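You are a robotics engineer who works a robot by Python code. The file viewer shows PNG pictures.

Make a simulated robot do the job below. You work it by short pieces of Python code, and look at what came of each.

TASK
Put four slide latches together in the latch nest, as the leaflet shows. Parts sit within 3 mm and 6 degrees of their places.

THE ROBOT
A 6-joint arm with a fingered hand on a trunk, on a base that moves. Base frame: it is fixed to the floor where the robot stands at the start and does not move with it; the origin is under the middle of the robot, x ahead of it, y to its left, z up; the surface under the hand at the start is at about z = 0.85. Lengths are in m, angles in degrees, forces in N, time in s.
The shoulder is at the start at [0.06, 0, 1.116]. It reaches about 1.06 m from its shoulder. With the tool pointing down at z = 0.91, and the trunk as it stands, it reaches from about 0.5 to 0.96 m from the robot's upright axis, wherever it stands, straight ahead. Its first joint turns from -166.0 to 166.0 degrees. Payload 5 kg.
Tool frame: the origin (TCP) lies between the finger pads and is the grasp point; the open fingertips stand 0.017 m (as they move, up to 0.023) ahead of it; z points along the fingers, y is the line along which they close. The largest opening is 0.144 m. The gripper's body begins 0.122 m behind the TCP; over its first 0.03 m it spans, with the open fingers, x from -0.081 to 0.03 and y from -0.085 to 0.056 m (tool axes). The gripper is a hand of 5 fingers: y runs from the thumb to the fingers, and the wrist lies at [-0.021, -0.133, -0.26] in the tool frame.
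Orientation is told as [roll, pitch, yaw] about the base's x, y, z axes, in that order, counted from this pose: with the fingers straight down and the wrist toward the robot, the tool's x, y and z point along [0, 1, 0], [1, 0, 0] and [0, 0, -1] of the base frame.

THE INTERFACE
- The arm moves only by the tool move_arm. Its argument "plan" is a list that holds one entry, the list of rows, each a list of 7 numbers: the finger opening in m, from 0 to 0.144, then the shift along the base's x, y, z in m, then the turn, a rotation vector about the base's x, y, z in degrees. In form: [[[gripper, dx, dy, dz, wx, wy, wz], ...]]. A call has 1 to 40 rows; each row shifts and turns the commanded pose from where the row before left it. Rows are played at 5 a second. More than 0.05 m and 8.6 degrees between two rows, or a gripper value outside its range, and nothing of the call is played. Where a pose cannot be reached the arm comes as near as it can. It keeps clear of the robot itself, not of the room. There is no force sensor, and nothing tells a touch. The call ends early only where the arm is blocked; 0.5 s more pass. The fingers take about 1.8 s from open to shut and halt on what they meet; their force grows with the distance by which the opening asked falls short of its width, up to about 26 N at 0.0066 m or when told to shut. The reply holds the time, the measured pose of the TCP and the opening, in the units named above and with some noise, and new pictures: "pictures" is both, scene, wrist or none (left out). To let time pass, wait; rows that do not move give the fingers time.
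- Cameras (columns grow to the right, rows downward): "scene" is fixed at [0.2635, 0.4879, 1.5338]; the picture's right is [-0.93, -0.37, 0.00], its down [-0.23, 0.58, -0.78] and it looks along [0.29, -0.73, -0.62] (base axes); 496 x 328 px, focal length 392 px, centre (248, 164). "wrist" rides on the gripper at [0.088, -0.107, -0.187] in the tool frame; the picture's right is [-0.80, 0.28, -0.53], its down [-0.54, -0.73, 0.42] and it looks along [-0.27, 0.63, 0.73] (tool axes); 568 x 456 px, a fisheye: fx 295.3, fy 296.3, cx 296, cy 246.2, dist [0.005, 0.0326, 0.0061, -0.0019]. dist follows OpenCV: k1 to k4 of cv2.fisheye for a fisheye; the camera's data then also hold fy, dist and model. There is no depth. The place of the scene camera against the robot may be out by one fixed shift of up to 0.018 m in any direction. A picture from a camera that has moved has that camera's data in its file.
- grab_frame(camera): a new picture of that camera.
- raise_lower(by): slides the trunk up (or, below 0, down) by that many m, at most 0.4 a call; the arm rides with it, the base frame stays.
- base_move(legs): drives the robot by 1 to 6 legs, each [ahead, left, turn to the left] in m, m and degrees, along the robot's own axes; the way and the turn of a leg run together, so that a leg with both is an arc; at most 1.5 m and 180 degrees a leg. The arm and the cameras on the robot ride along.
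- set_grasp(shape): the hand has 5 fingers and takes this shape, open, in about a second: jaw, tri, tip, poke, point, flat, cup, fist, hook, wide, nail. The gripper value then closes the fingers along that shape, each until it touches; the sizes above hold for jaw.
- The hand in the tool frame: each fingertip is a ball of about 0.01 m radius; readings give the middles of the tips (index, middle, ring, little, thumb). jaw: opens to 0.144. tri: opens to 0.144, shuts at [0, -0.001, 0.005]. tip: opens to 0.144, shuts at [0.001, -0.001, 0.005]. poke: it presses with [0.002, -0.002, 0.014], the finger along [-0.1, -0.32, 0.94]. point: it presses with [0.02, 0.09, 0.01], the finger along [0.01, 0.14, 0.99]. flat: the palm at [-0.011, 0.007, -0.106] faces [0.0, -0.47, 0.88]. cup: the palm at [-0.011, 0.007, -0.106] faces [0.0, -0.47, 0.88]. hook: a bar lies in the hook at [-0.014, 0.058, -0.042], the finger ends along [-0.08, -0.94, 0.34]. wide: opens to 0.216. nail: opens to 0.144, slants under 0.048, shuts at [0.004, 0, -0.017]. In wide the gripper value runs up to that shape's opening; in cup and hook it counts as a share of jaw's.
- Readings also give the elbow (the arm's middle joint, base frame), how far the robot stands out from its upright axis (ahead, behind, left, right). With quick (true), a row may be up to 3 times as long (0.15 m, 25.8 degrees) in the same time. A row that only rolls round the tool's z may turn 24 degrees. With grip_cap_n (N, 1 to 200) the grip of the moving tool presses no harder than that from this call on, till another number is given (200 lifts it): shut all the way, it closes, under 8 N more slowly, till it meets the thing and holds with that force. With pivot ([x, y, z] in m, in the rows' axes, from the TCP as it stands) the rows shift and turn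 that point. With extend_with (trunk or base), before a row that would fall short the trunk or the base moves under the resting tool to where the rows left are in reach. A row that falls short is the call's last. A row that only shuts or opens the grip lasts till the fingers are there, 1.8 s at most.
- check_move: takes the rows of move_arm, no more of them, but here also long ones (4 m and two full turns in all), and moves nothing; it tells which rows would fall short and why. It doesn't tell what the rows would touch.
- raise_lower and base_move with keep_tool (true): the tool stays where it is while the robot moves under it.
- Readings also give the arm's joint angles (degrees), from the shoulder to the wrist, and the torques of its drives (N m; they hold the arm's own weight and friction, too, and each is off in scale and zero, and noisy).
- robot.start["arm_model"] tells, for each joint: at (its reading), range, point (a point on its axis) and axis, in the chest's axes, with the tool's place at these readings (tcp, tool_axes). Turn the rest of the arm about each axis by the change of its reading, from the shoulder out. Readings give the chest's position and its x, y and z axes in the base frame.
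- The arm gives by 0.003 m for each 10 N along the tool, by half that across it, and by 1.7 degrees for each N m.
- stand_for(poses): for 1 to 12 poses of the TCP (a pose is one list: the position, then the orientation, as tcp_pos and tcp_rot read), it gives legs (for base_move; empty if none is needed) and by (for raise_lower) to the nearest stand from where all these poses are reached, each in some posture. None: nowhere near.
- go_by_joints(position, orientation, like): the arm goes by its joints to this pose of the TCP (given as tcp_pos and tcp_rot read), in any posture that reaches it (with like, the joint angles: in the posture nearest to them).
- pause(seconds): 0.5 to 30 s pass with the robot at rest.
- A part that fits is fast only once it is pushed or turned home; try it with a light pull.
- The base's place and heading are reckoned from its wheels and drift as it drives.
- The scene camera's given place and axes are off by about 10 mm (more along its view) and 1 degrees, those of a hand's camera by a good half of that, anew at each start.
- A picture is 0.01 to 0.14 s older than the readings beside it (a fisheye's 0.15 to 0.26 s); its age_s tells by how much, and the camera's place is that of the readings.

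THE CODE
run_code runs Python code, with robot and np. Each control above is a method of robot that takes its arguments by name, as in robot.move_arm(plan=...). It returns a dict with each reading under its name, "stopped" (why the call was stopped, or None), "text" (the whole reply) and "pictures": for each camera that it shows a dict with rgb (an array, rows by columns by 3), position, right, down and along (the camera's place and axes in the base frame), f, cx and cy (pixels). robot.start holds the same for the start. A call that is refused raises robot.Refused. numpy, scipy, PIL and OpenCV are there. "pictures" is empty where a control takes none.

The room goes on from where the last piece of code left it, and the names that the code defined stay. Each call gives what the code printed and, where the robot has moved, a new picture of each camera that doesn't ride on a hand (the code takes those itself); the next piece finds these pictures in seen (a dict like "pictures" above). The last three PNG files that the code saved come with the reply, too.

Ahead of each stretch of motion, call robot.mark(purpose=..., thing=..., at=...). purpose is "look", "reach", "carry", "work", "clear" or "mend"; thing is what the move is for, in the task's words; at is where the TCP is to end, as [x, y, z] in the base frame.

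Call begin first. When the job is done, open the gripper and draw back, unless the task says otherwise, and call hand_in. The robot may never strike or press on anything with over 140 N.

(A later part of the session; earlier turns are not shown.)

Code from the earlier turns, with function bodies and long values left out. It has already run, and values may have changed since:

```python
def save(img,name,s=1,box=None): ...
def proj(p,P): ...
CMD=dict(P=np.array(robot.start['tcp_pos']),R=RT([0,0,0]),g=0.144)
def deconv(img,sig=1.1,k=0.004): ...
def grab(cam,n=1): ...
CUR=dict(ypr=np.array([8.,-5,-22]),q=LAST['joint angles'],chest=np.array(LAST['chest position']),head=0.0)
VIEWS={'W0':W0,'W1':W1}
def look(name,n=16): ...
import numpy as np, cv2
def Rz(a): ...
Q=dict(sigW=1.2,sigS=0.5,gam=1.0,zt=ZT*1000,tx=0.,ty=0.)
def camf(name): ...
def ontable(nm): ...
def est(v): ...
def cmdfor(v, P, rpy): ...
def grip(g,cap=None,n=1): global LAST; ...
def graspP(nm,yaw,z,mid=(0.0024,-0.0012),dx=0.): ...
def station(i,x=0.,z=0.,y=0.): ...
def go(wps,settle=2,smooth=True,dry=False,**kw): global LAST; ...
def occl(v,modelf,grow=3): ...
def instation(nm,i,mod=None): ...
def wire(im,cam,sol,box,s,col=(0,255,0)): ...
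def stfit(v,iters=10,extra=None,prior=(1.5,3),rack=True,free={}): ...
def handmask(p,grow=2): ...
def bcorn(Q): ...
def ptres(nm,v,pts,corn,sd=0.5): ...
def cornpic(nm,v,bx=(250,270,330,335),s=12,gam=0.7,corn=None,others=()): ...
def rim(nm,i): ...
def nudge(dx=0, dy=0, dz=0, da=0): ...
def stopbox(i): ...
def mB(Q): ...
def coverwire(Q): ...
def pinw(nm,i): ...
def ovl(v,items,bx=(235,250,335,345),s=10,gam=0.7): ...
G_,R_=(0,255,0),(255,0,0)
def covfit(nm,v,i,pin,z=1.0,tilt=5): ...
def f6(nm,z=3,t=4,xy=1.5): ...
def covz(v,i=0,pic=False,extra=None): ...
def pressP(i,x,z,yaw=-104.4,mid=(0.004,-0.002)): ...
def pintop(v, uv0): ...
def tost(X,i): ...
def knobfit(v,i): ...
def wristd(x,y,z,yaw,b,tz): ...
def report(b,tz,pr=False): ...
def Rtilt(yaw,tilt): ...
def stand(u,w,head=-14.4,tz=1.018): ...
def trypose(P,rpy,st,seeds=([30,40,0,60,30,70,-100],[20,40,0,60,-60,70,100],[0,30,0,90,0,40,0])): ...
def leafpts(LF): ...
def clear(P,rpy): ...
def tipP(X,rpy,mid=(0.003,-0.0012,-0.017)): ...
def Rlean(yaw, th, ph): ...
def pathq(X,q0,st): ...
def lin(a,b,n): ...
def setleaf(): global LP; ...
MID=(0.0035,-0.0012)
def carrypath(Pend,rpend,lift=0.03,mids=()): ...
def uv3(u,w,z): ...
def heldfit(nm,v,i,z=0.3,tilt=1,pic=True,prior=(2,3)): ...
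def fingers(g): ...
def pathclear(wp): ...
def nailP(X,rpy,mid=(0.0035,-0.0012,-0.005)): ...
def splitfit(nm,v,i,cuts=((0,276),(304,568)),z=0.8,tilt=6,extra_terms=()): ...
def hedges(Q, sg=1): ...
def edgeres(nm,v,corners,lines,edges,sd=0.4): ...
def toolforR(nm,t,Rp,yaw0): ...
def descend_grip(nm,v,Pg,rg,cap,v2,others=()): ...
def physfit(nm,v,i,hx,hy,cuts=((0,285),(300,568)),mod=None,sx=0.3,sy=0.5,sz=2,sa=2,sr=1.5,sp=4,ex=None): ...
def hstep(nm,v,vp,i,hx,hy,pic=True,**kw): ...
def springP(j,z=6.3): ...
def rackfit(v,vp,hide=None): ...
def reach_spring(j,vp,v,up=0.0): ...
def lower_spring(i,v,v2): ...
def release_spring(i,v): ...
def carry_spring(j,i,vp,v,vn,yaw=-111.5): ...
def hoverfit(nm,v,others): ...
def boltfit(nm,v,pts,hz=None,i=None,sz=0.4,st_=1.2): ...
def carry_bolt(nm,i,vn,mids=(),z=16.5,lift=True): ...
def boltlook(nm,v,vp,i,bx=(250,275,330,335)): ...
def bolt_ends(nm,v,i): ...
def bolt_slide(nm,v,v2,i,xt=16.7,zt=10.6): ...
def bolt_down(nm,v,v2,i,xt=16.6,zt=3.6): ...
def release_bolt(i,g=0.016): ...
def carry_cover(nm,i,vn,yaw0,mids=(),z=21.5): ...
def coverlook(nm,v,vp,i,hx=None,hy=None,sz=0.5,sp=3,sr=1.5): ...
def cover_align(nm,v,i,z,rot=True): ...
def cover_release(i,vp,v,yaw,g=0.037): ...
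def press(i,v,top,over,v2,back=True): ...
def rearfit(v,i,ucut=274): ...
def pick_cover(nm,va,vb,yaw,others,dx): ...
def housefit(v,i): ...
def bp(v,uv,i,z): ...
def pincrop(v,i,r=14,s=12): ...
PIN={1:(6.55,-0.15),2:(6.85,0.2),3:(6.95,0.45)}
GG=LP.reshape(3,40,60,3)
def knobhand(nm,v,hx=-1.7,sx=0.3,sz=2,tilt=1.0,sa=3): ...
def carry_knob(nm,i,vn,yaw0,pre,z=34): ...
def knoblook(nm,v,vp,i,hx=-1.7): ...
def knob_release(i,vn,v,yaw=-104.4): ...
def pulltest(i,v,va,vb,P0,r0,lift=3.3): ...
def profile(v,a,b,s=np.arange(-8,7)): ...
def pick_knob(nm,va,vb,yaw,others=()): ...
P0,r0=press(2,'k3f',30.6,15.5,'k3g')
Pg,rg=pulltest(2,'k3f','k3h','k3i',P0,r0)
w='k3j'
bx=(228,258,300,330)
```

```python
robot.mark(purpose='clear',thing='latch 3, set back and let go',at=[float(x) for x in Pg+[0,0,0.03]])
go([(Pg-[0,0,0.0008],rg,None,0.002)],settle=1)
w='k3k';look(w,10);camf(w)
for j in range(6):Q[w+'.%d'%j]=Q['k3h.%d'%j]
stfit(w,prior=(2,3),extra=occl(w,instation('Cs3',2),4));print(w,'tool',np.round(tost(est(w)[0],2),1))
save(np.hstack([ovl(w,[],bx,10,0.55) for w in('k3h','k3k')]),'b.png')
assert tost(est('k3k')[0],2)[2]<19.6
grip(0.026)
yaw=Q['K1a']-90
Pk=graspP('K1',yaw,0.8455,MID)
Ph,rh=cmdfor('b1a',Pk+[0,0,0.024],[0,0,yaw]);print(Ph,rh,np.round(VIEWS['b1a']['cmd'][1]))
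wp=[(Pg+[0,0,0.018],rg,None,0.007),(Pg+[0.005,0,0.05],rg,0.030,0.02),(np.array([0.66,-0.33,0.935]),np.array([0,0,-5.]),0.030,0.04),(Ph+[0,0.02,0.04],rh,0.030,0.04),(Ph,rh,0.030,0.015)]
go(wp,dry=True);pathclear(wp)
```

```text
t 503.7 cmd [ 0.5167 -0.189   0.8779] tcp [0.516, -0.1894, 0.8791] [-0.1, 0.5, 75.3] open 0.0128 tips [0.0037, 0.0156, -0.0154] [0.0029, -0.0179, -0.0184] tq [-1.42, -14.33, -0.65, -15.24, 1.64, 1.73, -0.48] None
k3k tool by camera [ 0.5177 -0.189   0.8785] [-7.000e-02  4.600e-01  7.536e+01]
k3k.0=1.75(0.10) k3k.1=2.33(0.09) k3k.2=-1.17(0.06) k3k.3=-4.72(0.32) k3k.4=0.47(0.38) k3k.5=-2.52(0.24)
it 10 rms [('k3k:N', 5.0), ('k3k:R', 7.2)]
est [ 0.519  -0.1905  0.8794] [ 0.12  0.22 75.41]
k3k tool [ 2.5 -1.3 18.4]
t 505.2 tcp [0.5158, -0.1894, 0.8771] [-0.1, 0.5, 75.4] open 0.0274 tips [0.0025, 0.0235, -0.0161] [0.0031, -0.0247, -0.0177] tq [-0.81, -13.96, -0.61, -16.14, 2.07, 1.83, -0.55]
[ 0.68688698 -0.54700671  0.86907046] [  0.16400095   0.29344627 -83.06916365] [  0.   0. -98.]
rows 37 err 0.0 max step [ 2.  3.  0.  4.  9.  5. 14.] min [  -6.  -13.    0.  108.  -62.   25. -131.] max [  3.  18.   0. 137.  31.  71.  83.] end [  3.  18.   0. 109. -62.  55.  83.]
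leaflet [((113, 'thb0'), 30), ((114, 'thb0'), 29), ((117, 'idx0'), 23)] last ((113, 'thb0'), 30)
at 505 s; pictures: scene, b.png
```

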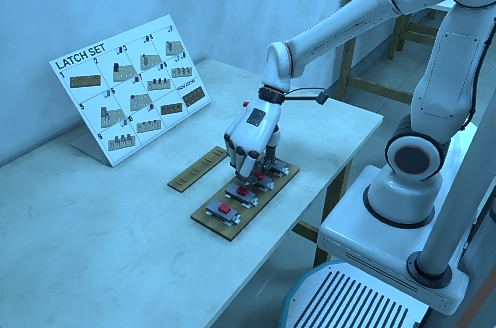

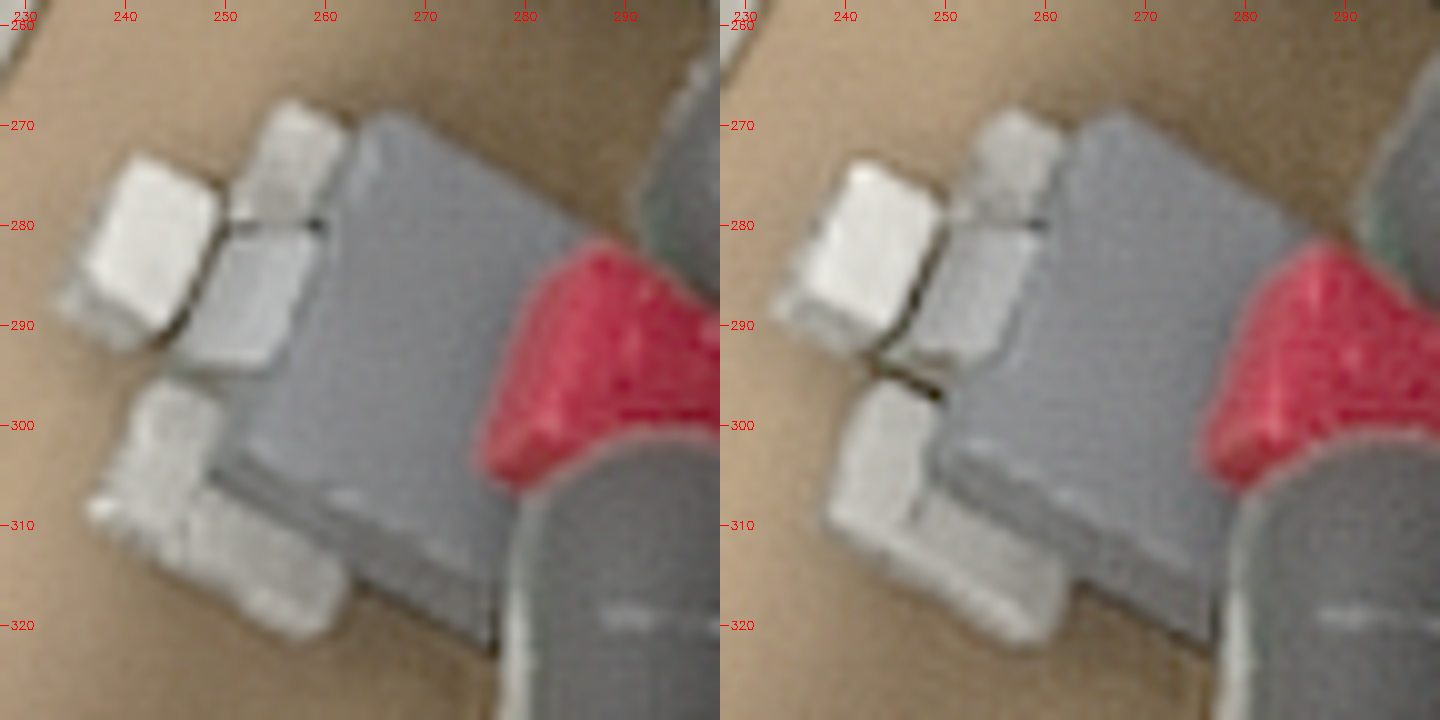

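```python
robot.mark(purpose='reach',thing='knob for latch 4',at=[float(x) for x in Pk])
go(wp,settle=2)
im=hoverfit('K1','k1a',());save(ovl('k1a',[(ontable('K1'),G_)],(250,275,310,335),11),'a.png');save(VIEWS['k1a']['avg'].astype(np.uint8),'b.png')
```

```text
t 513.5 cmd [ 0.6869 -0.547   0.8691] tcp [0.6854, -0.5473, 0.8682] [-0.2, -0.2, -83.5] open 0.0295 tips [0.0026, 0.0249, -0.0156] [0.0031, -0.0255, -0.0171] tq [-1.88, -27.12, -0.09, -17.99, -1.71, 0.17, -0.35] None
k1a tool by camera [ 0.6852 -0.5462  0.8692] [ 2.000e-02 -1.300e-01 -8.348e+01]
k1a.0=0.48(0.50) k1a.1=-0.80(0.49) k1a.2=0.80(0.89) k1a.3=0.46(1.95) k1a.4=-0.38(2.01) k1a.5=0.50(2.04)
it 12 rms [('k1a:K1', 3.0)]
[ 0.6851 -0.5474  0.8693] [-2.000e-02 -1.100e-01 -8.349e+01]
K1x=687.66(0.13) K1y=-545.71(0.10) K1a=6.33(0.62)
it 2 rms [('k1a:K1', 3.0)]
at 513 s; pictures: scene, a.png, b.png
```

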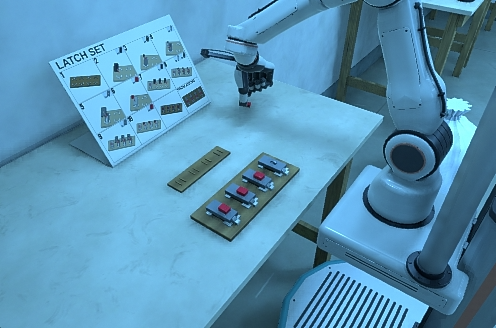

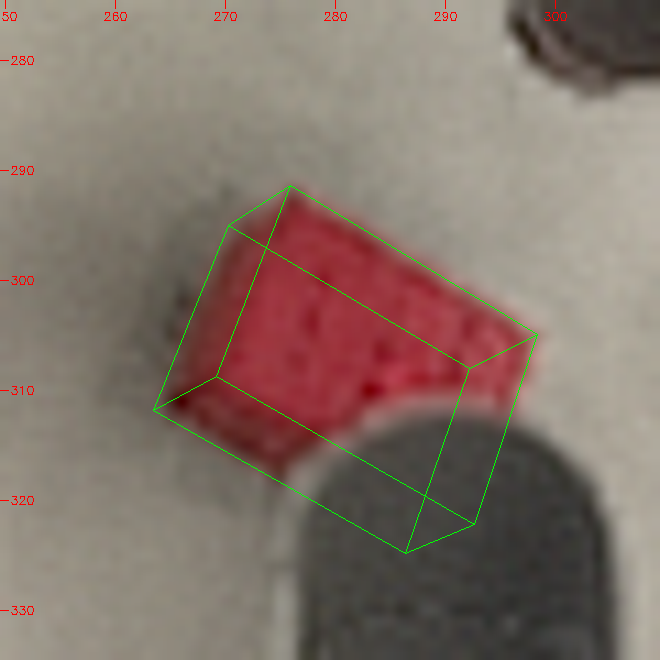

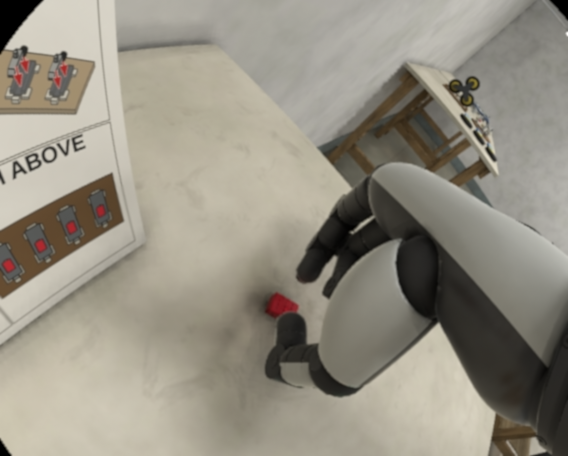

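```python
pick_knob('K1','k1a','k1b',Q['K1a']-90)
```

```text
t 514.7 cmd [ 0.6862 -0.5473  0.8461] tcp [0.6847, -0.5494, 0.8455] [-0.2, -0.2, -83.4] open 0.0295 tips [0.0026, 0.0249, -0.0156] [0.0031, -0.0255, -0.0171] tq [-1.05, -27.56, -0.43, -17.47, -1.66, 0.3, -0.57] None
t 516.2 tcp [0.6845, -0.5489, 0.8452] [-0.2, -0.2, -83.4] open 0.0119 tips [0.0057, 0.0149, -0.0156] [0.0028, -0.0195, -0.0172] tq [-1.52, -26.65, -0.51, -17.21, -1.37, 0.35, -0.59]
k1b tool by camera [ 0.6841 -0.548   0.8449] [ -0.11  -0.18 -83.45]
est [ 0.6839 -0.5491  0.845 ] [ -0.15  -0.16 -83.45] wanted [ 0.6844 -0.5477  0.8463]
[-2.97, 4.1, 5.06, 0.16, -0.15, 89.79]
K1hx=-1.78(0.27) K1hy=4.72(0.31) K1hz=4.17(0.48) K1ha=91.42(1.24) K1hr=0.20(0.49) K1hp=-0.17(0.49)
it 5 rms [('k1b:K1', 3.6)]
at 516 s; pictures: scene, a.png
```

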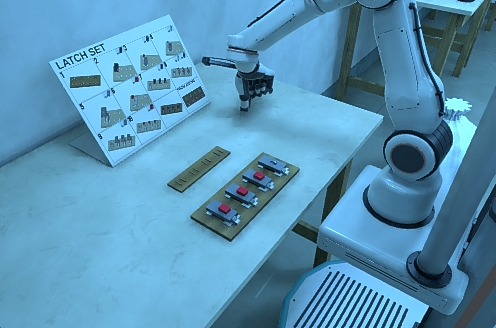

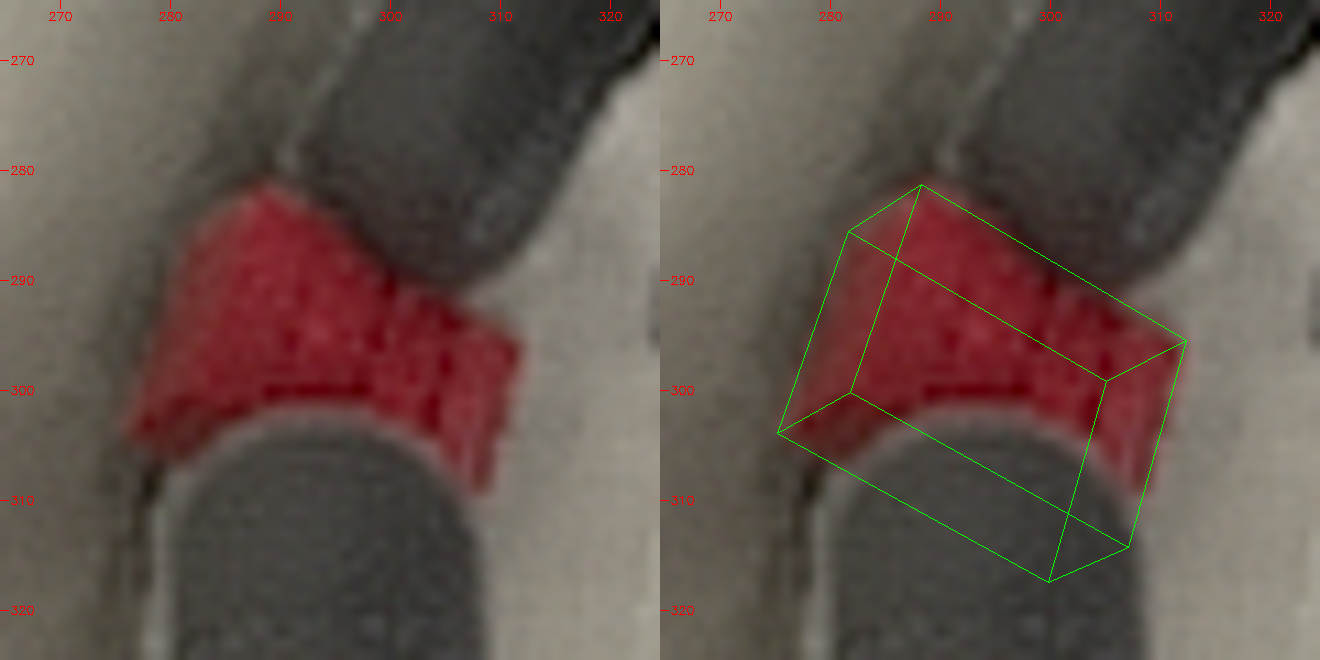

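```python
Pc=CMD['P'].copy();rc=CUR['ypr'].copy()
Q['K1hr']=0;Q['K1hp']=0;Q['K1ha']=-89.0;Q['K1hz']=3.8;PIN[3]=(6.7,0.4)
Pt,rt=toolforR('K1',station(3,6.7,32,0.4),Rz(Q['Na']),-104.4);assert abs(rt[2]+104.4)<5 and abs(VIEWS['b2g']['cmd'][1][2]+104.4)<5
carry_knob('K1',3,'b2g',-104.4,[(Pc+[0,0,0.014],rc,None,0.008),(Pc+[-0.008,0.012,0.04],rc,None,0.02),(Pc+[-0.05,0.08,0.065],rc+[0,0,-6],None,0.04)],z=32)
d=knoblook('K1','k1c','b2g',3)
```

```text
[ 0.4916 -0.2577  0.8872] [ 1.000e-01  1.000e-01 -1.049e+02]
rows 22 err 0.0 max step [5. 3. 0. 3. 1. 4. 3.] min [-38.  -5.   0. 110. -64.  53.  82.] max [  3.  19.   0. 133. -56.  96. 114.] end [-38.  -4.   0. 133. -56.  93. 114.]
leaflet [((110, 'thb0'), 0), ((110, 'thb0'), 1), ((111, 'thb0'), 2)] last ((320, 'cam'), 20)
t 521.6 cmd [ 0.4916 -0.2577  0.8872] tcp [0.4907, -0.2581, 0.8847] [-0.1, -0.6, -105.1] open 0.0117 tips [0.0037, 0.015, -0.0159] [0.0028, -0.0195, -0.0172] tq [-1.12, -14.64, -0.06, -15.29, -1.37, 1.21, -0.47] None
k1c tool by camera [ 0.491  -0.2576  0.8865] [ 4.0000e-02 -4.1000e-01 -1.0529e+02]
k1c.0=-1.82(0.05) k1c.1=-2.58(0.04) k1c.2=0.42(0.05) k1c.3=0.50(0.19) k1c.4=-3.79(0.23) k1c.5=4.98(0.16)
it 7 rms [('k1c:N', 3.7), ('k1c:R', 5.0)]
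est [ 0.4922 -0.2599  0.8869] [  -0.3    -0.43 -105.19]
part in station 4 xyz [ 6.47  0.82 29.65] rpy [ 0.43 -0.31  0.19]
K1hx=-1.77(0.26) K1hy=3.82(0.28) K1hz=2.48(0.45) K1ha=-88.24(0.75) K1hr=0.21(0.93) K1hp=2.56(1.07)
it 9 rms [('k1c:K1', 4.0)]
part in station 4 xyz [ 7.39  0.83 28.33] rpy [0.63 2.24 0.96]
pin (6.7, 0.4) tool [11.24  2.56 25.89] cmd [12.37  0.63 26.2 ]
at 522 s; pictures: scene, a.png
```

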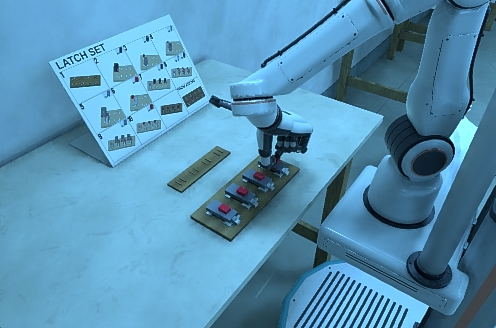

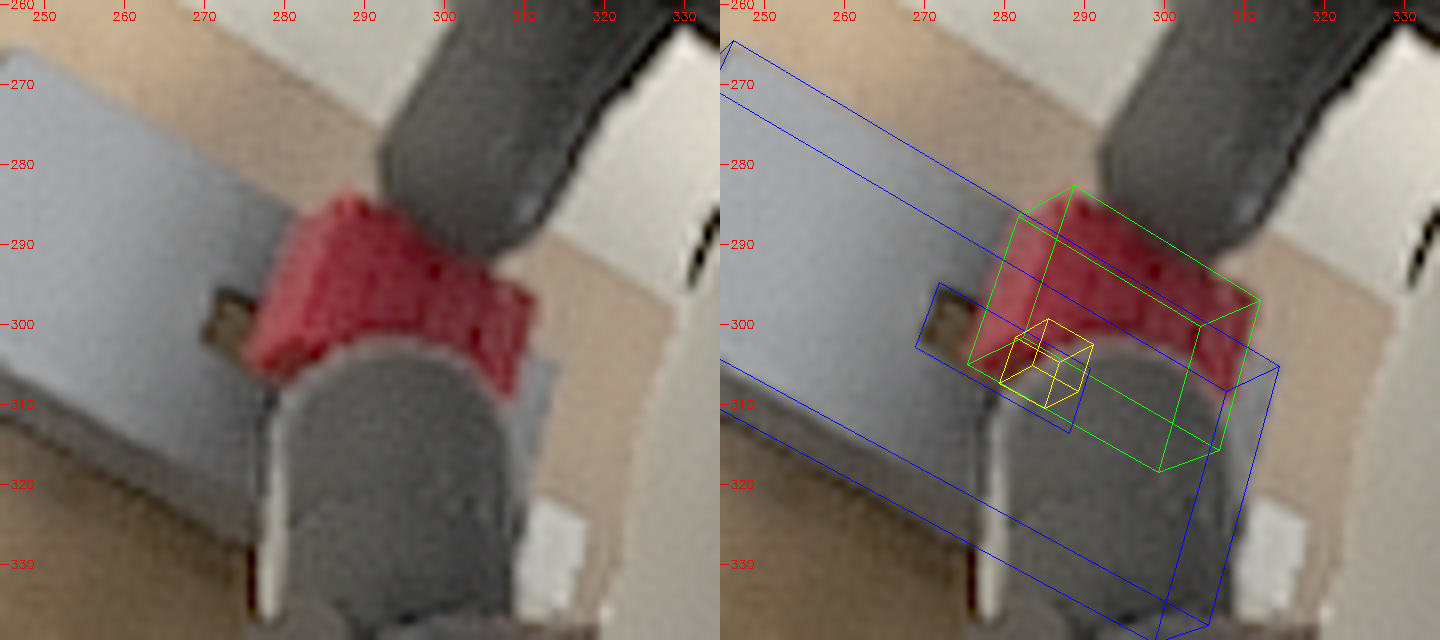

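```python
P1,r=nudge(-0.3,-0.2,-2.0,-0.4);P2,r=nudge(-0.3,-0.2,-4.5,-0.4);P3,r=nudge(-0.3,-0.2,-7.8,-0.4)
go([(P1,r,None,0.002),(P2,r,None,0.0013),(P3,r,None,0.002)],settle=2)
d=knoblook('K1','k1d','k1c',3)
```

```text
t 523.7 cmd [ 0.492  -0.2576  0.8794] tcp [0.491, -0.2583, 0.8783] [0.2, -0.3, -105.6] open 0.0121 tips [0.0038, 0.0133, -0.0163] [0.0028, -0.0195, -0.0172] tq [-1.16, -15.82, -0.59, -14.56, -1.31, 1.35, -0.45] None
k1d tool by camera [ 0.4911 -0.2561  0.8785] [   0.34   -0.19 -105.63]
k1d.0=-2.26(0.05) k1d.1=-4.69(0.04) k1d.2=0.32(0.05) k1d.3=1.64(0.18) k1d.4=-6.71(0.25) k1d.5=3.46(0.16)
it 14 rms [('k1d:N', 3.7), ('k1d:R', 5.0)]
est [ 0.4929 -0.2599  0.8799] [-8.000e-02 -2.800e-01 -1.057e+02]
part in station 4 xyz [ 6.73  0.69 21.37] rpy [0.48 2.46 0.45]
K1hx=-1.75(0.27) K1hy=3.90(0.34) K1hz=2.16(0.47) K1ha=-87.74(1.01) K1hr=0.29(0.95) K1hp=2.50(1.48)
it 5 rms [('k1d:K1', 4.6)]
part in station 4 xyz [ 6.64  0.72 21.05] rpy [0.57 2.41 0.95]
pin (6.7, 0.4) tool [10.59  2.39 18.9 ] cmd [12.07  0.43 18.4 ]
at 524 s; pictures: scene, a.png
```

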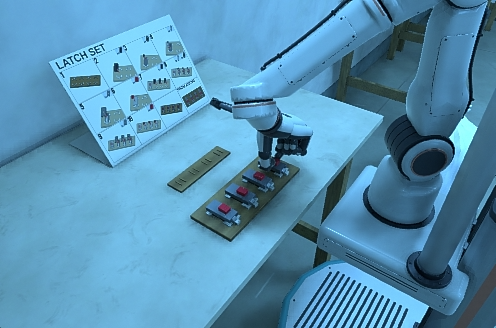

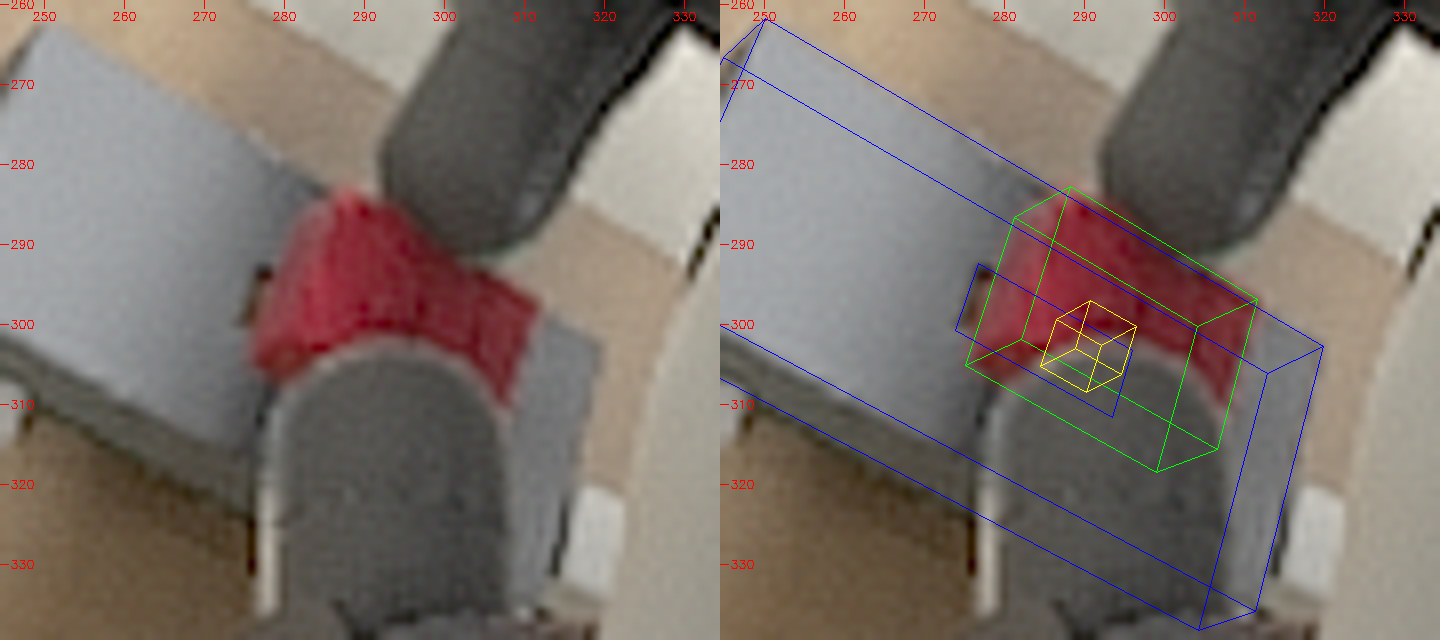

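```python
knob_release(3,'k1d','k1e',yaw=-104.9)
```

```text
t 525.2 tcp [0.4911, -0.2583, 0.8783] [0.2, -0.3, -105.6] open 0.0254 tips [0.0026, 0.0228, -0.0157] [0.0023, -0.0242, -0.0177] tq [-1.68, -15.52, -0.37, -15.24, -1.3, 1.25, -0.56]
t 526.8 cmd [ 0.4918 -0.2576  0.8926] tcp [0.4916, -0.2586, 0.8916] [0.0, 0.0, -104.9] open 0.0259 tips [0.0026, 0.0228, -0.0157] [0.0023, -0.0242, -0.0177] tq [-2.01, -14.57, 0.19, -15.17, -1.48, 1.22, -0.47] None
t 528.5 tcp [0.4916, -0.2586, 0.8915] [0.0, 0.0, -104.9] open 0.0001 tips [0.0053, 0.007, -0.0159] [0.003, -0.0104, -0.0183] tq [-1.2, -14.87, 0.2, -15.26, -1.44, 1.36, -0.49]
k1e tool by camera [ 0.4919 -0.2595  0.8931] [ 6.000e-02  3.000e-02 -1.048e+02]
k1e.0=-2.08(0.06) k1e.1=-1.67(0.04) k1e.2=0.47(0.05) k1e.3=2.69(0.18) k1e.4=-3.15(0.25) k1e.5=2.27(0.16)
it 10 rms [('k1e:N', 3.9), ('k1e:R', 5.2)]
est [ 0.4932 -0.2605  0.8926] [-2.0000e-01  9.0000e-02 -1.0486e+02]
Ks4x=6.90(0.40) Ks4y=0.27(0.29) Ks4z=20.63(0.78) Ks4a=-0.87(2.39) Ks4p=-0.02(1.39)
it 6 rms [('k1e:k', 5.5)]
tool [10.2  2.9 31.6] cmd [12.2  0.4 31.6]
at 529 s; pictures: scene, a.png
```

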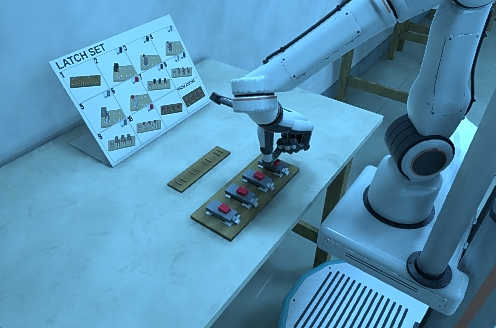

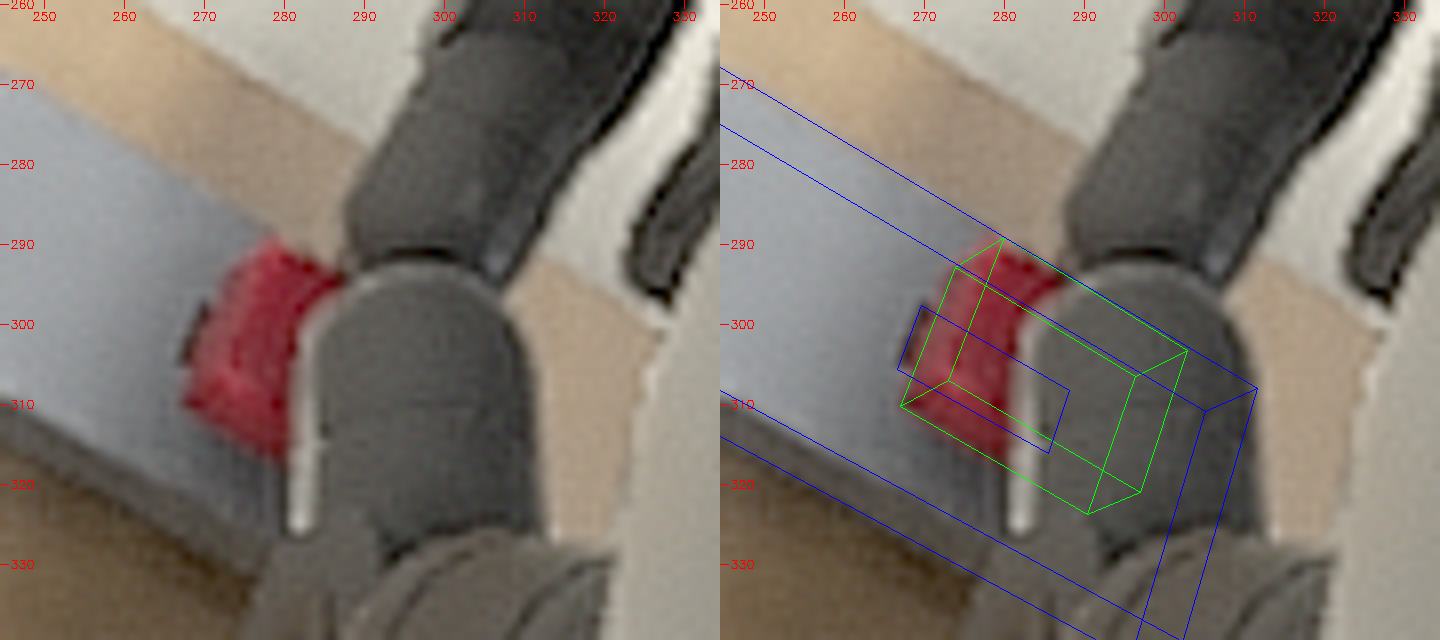

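```python
P0,r0=press(3,'k1e',30.6,15.5,'k1f')
t=knobfit('k1f',3)
assert tost(est('k1f')[0],3)[2]<24.5
Q['Ks4x']=6.7;Q['Ks4y']=0.3;Q['Ks4z']=20.8;Q['Ks4a']=0
Pg,rg=pulltest(3,'k1e','k1g','k1h',P0,r0,lift=4.3)
for v in('k1g','k1h'):print(v);print(profile(v,(255,311),(272,320)))
```

```text
t 530.7 cmd [ 0.4918 -0.2576  0.8717] tcp [0.4913, -0.2591, 0.8821] [1.0, -0.2, -105.0] open 0.0006 tips [0.006, 0.0044, -0.018] [0.0031, -0.0094, -0.021] tq [-1.52, -6.29, -1.01, -8.07, 1.49, -1.37, -0.94] None
dtq [-0.3  8.6 -1.2  7.2  2.9 -2.7 -0.4]
k1f tool by camera [ 0.491  -0.2576  0.8838] [   1.13   -0.15 -105.17]
k1f.0=-2.54(0.04) k1f.1=-3.44(0.04) k1f.2=0.66(0.04) k1f.3=0.93(0.18) k1f.4=-4.51(0.21) k1f.5=3.33(0.15)
it 10 rms [('k1f:N', 3.8), ('k1f:R', 5.2)]
est [ 0.493  -0.2605  0.884 ] [   0.81   -0.19 -105.16]
tool [10.3  3.  23. ] held back by 12.3 mm
Ks4x=6.42(0.36) Ks4y=0.30(0.28) Ks4z=19.95(0.88) Ks4a=-0.19(2.07) Ks4p=-0.01(1.39)
it 10 rms [('k1f:k', 4.0)]
t 532.0 cmd [ 0.4918 -0.2576  0.8906] tcp [0.4913, -0.2587, 0.8892] [0.2, 0.0, -104.8] open 0.0001 tips [0.006, 0.0049, -0.0155] [0.0024, -0.0088, -0.0189] tq [-1.28, -14.49, -0.55, -15.54, -1.4, 1.29, -0.48] None
t 533.5 tcp [0.4913, -0.2587, 0.8888] [0.2, 0.0, -104.8] open 0.0236 tips [0.004, 0.0233, -0.0156] [0.0036, -0.0231, -0.0166] tq [-1.4, -14.44, -0.05, -15.6, -1.35, 1.25, -0.53]
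t 534.8 cmd [ 0.4921 -0.2566  0.8792] tcp [0.4902, -0.2591, 0.8776] [0.2, 0.0, -104.8] open 0.0236 tips [0.004, 0.0233, -0.0156] [0.0036, -0.0231, -0.0166] tq [-1.35, -14.17, -0.61, -14.96, -1.39, 1.23, -0.47] None
t 536.1 tcp [0.4899, -0.2591, 0.8776] [0.2, 0.0, -104.8] open 0.0128 tips [0.0047, 0.016, -0.0163] [0.0037, -0.0175, -0.0182] tq [-1.66, -15.9, -0.44, -14.95, -1.52, 1.18, -0.53]
k1g tool by camera [ 0.4922 -0.2559  0.8786] [ 1.8000e-01  1.0000e-01 -1.0496e+02]
t 537.7 cmd [ 0.4921 -0.2566  0.8835] tcp [0.4917, -0.2564, 0.8812] [0.2, 0.0, -104.8] open 0.0124 tips [0.004, 0.0156, -0.0158] [0.0037, -0.0175, -0.0182] tq [-1.08, -15.89, -0.8, -15.18, -1.36, 1.27, -0.46] None
k1h tool by camera [ 0.4901 -0.256   0.882 ] [   0.14    0.11 -104.77]
k1g.0=-1.56(0.05) k1g.1=-3.18(0.04) k1g.2=0.77(0.05) k1g.3=-0.66(0.17) k1g.4=-5.00(0.26) k1g.5=5.13(0.16)
it 10 rms [('k1g:N', 3.8), ('k1g:R', 5.2)]
est [ 0.4931 -0.2591  0.8794] [-2.0000e-01 -1.0000e-02 -1.0485e+02]
k1g tool [10.6  1.6 18.4]
k1h.0=-2.39(0.05) k1h.1=-4.16(0.04) k1h.2=-0.37(0.05) k1h.3=1.12(0.18) k1h.4=-5.11(0.22) k1h.5=2.04(0.15)
it 10 rms [('k1h:N', 3.8), ('k1h:R', 5.1)]
est [ 0.4925 -0.259   0.8833] [-1.6000e-01  4.0000e-02 -1.0484e+02]
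k1h tool [11.2  1.6 22.3]
k1g
[[73 71 59 42 37 38 39 37 28 29 39 42 43 46 48]
 [74 71 56 36 28 28 29 26 16 12 17 18 18 20 21]]
k1h
[[68 70 71 65 49 39 41 42 40 33 29 31 36 39 41]
 [70 72 72 63 43 31 32 33 30 20 12 11 14 16 16]]
at 538 s; pictures: scene, a.png, b.png
```

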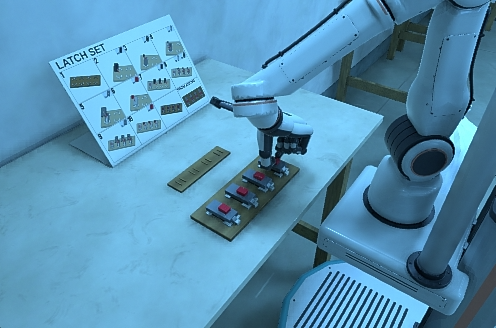

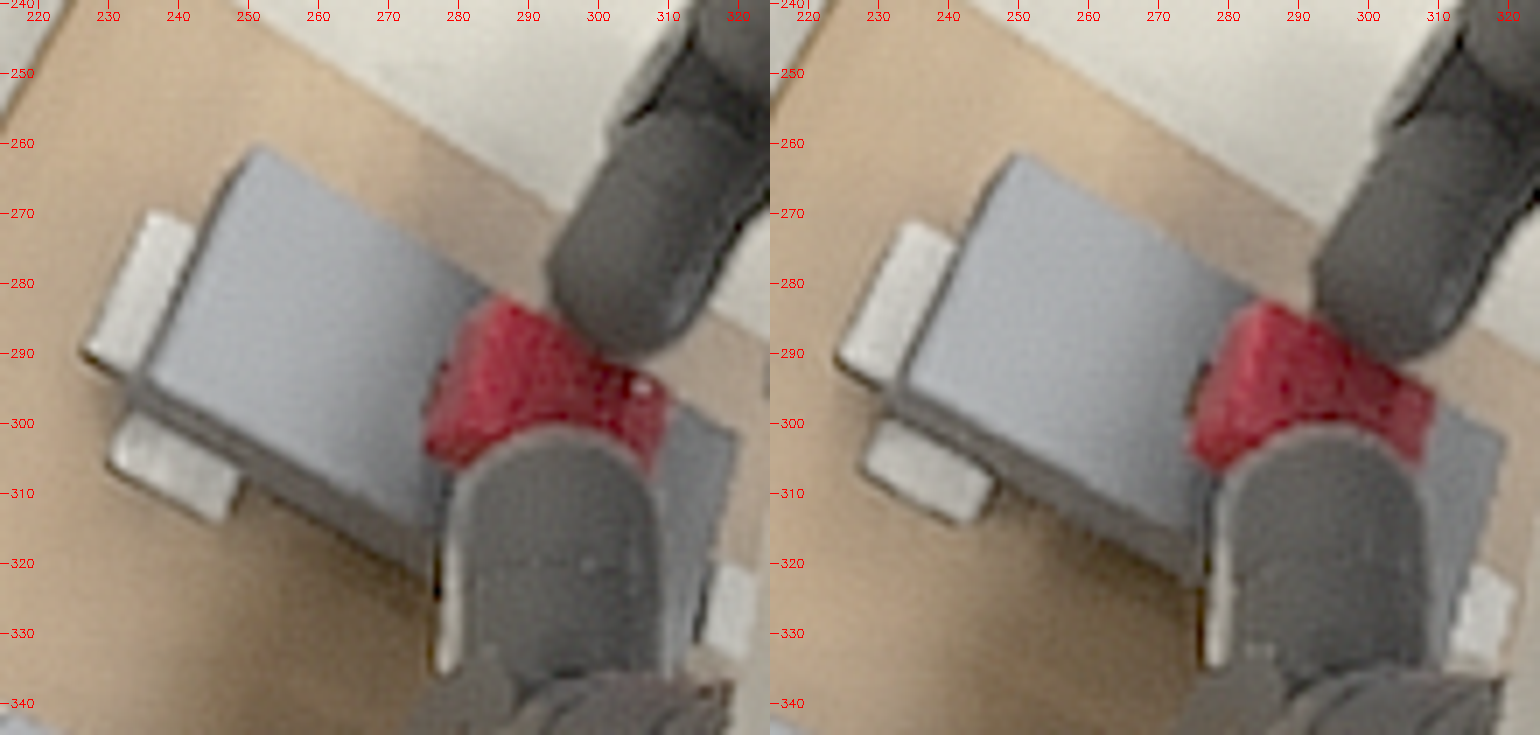

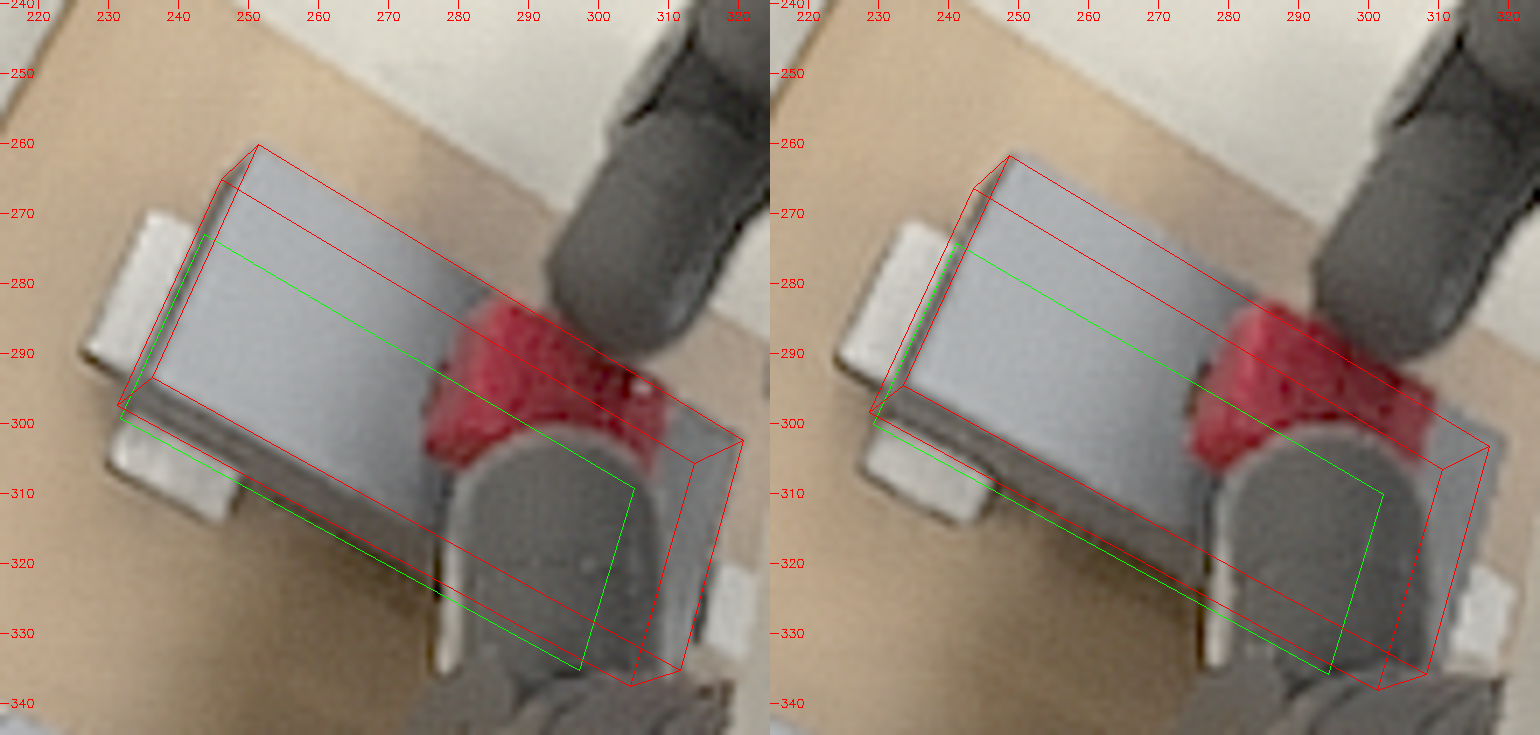

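```python
Pend=np.array([0.53,-0.29,1.00])
robot.mark(purpose='clear',thing='latch 4, set back, let go and draw back',at=[float(x) for x in Pend])
go([(Pg-[0,0,0.0006],rg,None,0.002)],settle=1)
w='k1i';look(w,10);camf(w)
for j in range(6):Q[w+'.%d'%j]=Q['k1g.%d'%j]
stfit(w,prior=(2,3),extra=occl(w,instation('Cs4',3),4));print(w,'tool',np.round(tost(est(w)[0],3),1))
save(np.hstack([ovl(w,[],(215,240,325,345),7,0.55) for w in('k1g','k1i')]),'b.png')
assert tost(est('k1i')[0],3)[2]<19.4
grip(0.026)
wp=[(Pg+[0,0,0.018],rg,None,0.007),(Pg+[0.005,-0.004,0.05],rg,0.035,0.02),(Pend,rg,0.06,0.03)]
go(wp,dry=True);go(wp,settle=2)
look('fin',24);camf('fin')
for j in range(6):Q['fin.%d'%j]=Q['k1g.%d'%j]
save(VIEWS['fin']['avg'].astype(np.uint8),'a.png')
```

```text
t 539.1 cmd [ 0.4921 -0.2566  0.8786] tcp [0.4911, -0.2576, 0.878] [0.2, 0.0, -104.8] open 0.0125 tips [0.004, 0.0156, -0.0158] [0.0037, -0.0175, -0.0182] tq [-2.32, -14.48, -0.13, -14.09, -1.41, 1.01, -0.47] None
k1i tool by camera [ 0.4919 -0.2564  0.8791] [ 1.7000e-01  1.0000e-01 -1.0482e+02]
k1i.0=-1.95(0.05) k1i.1=-3.31(0.04) k1i.2=0.78(0.05) k1i.3=0.13(0.17) k1i.4=-5.07(0.24) k1i.5=2.82(0.17)
it 6 rms [('k1i:N', 3.7), ('k1i:R', 4.9)]
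est [ 0.4932 -0.2596  0.8796] [-1.4000e-01 -1.0000e-02 -1.0483e+02]
k1i tool [10.4  2.  18.6]
t 540.6 tcp [0.4914, -0.2575, 0.8776] [0.2, 0.0, -104.8] open 0.0265 tips [0.0029, 0.0242, -0.0149] [0.0032, -0.0254, -0.0177] tq [-0.66, -15.3, -0.09, -14.51, -1.38, 1.38, -0.42]
rows 12 err 0.0 max step [2. 1. 0. 3. 2. 3. 5.] min [-38.  -8.   0. 120. -66.  91.  92.] max [-31.  -3.   0. 133. -56. 109. 115.] end [-31.  -8.   0. 120. -66. 109.  92.]
t 543.2 cmd [ 0.53 -0.29  1.  ] tcp [0.5284, -0.2916, 0.9988] [0.2, 0.1, -104.8] open 0.06 tips [0.0003, 0.0406, -0.0052] [0.0003, -0.0418, -0.0061] tq [-1.16, -15.14, -0.29, -17.01, -1.94, 0.55, -0.37] None
fin tool by camera [ 0.5301 -0.2919  1.0001] [ 2.5000e-01  4.0000e-02 -1.0488e+02]
at 543 s; pictures: scene, b.png, a.png
```

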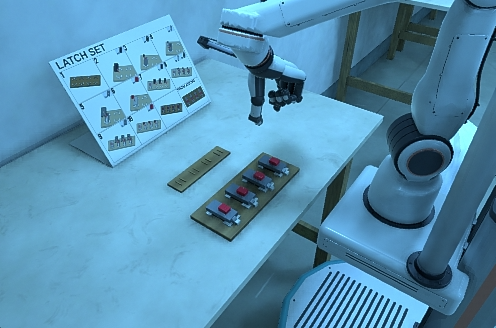

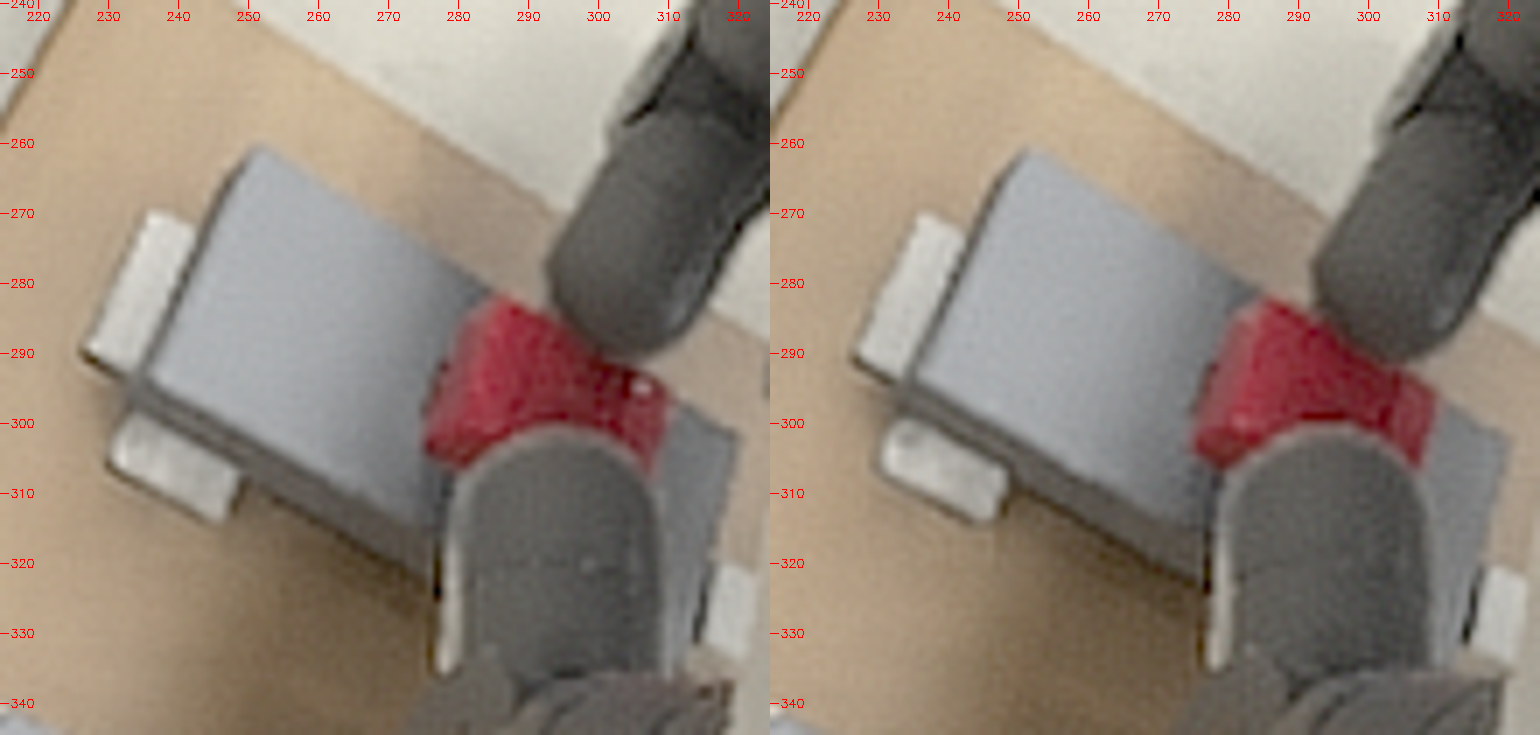

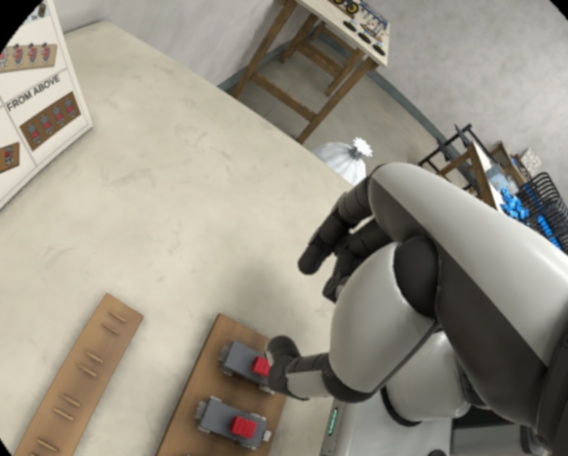

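```python
VIEWS['sfin']=grab('scene',32)
bx=(190,145,305,245)
im=cv2.resize(VIEWS['sfin']['avg'][bx[1]:bx[3],bx[0]:bx[2]].astype(np.uint8),None,fx=6,fy=6,interpolation=cv2.INTER_CUBIC)
im2=im.copy()
for i in range(4):
    for f,c in((instation('Ks%d'%(i+1),i),G_),(instation('Cs%d'%(i+1),i,lambda Q:coverwire(Q)[:1]),(255,255,0))):im2=wire(im2,camf('sfin')(Q),f(Q),bx,6,c)
save(np.hstack([im,im2]),'a.png')
# leaflet, unwarped
def unwarp(v):
    p=camf(v)(Q);A,B,C,D=GG[0][0,0],GG[0][0,-1],GG[0][-1,0],GG[0][-1,-1]
    a,b=np.meshgrid(np.linspace(0,1,1300),np.linspace(1,0,930));X=(A*(1-a[...,None])+B*a[...,None])*(1-b[...,None])+(C*(1-a[...,None])+D*a[...,None])*b[...,None]
    uv=proj(p,X.reshape(-1,3)).reshape(930,1300,2).astype(np.float32)
    im=deconv(VIEWS[v]['avg'],1.0,0.003) if VIEWS[v].get('model') else VIEWS[v]['avg']
    return cv2.remap(np.clip(im,0,255).astype(np.uint8),uv[...,0],uv[...,1],cv2.INTER_CUBIC)
save(unwarp('c3a'),'b.png')
stfit('fin',prior=(2,3))
for i in(2,3):covz('fin',i);knobfit('fin',i)
bx=(185,325,295,456);save(np.hstack([ovl('fin',[],bx,6,0.6),ovl('fin',[(instation('Ks%d'%(i+1),i),G_) for i in(2,3)]+[(instation('Cs%d'%(i+1),i,lambda Q:coverwire(Q)[:1]),R_) for i in(2,3)],bx,6,0.6)]),'c.png')
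```

```text
fin.0=-2.06(0.09) fin.1=-2.88(0.10) fin.2=1.03(0.07) fin.3=1.40(0.26) fin.4=-3.45(0.28) fin.5=6.13(0.26)
it 10 rms [('fin:N', 4.9), ('fin:R', 4.9)]
est [ 0.5314 -0.2945  1.    ] [-1.4000e-01  9.0000e-02 -1.0475e+02]
Cs3x=-0.24(0.25) Cs3y=0.16(0.08) Cs3z=9.77(0.45) Cs3a=-0.08(0.32) Cs3r=-0.09(0.18) Cs3p=0.05(0.62)
it 5 rms [('fin:st', 11.5)]
Ks3x=5.85(0.32) Ks3y=-0.09(0.12) Ks3z=21.98(0.67) Ks3a=0.54(0.51) Ks3p=-0.65(1.08)
it 10 rms [('fin:k', 3.1)]
Cs4x=0.04(0.31) Cs4y=0.27(0.10) Cs4z=7.66(0.81) Cs4a=-0.06(0.41) Cs4r=0.09(0.30) Cs4p=0.43(0.86)
it 12 rms [('fin:st', 10.7)]
Ks4x=5.83(0.36) Ks4y=0.31(0.25) Ks4z=20.39(0.72) Ks4a=-0.73(1.11) Ks4p=-0.88(1.22)
it 10 rms [('fin:k', 2.7)]
at 543 s; pictures: a.png, b.png, c.png
```

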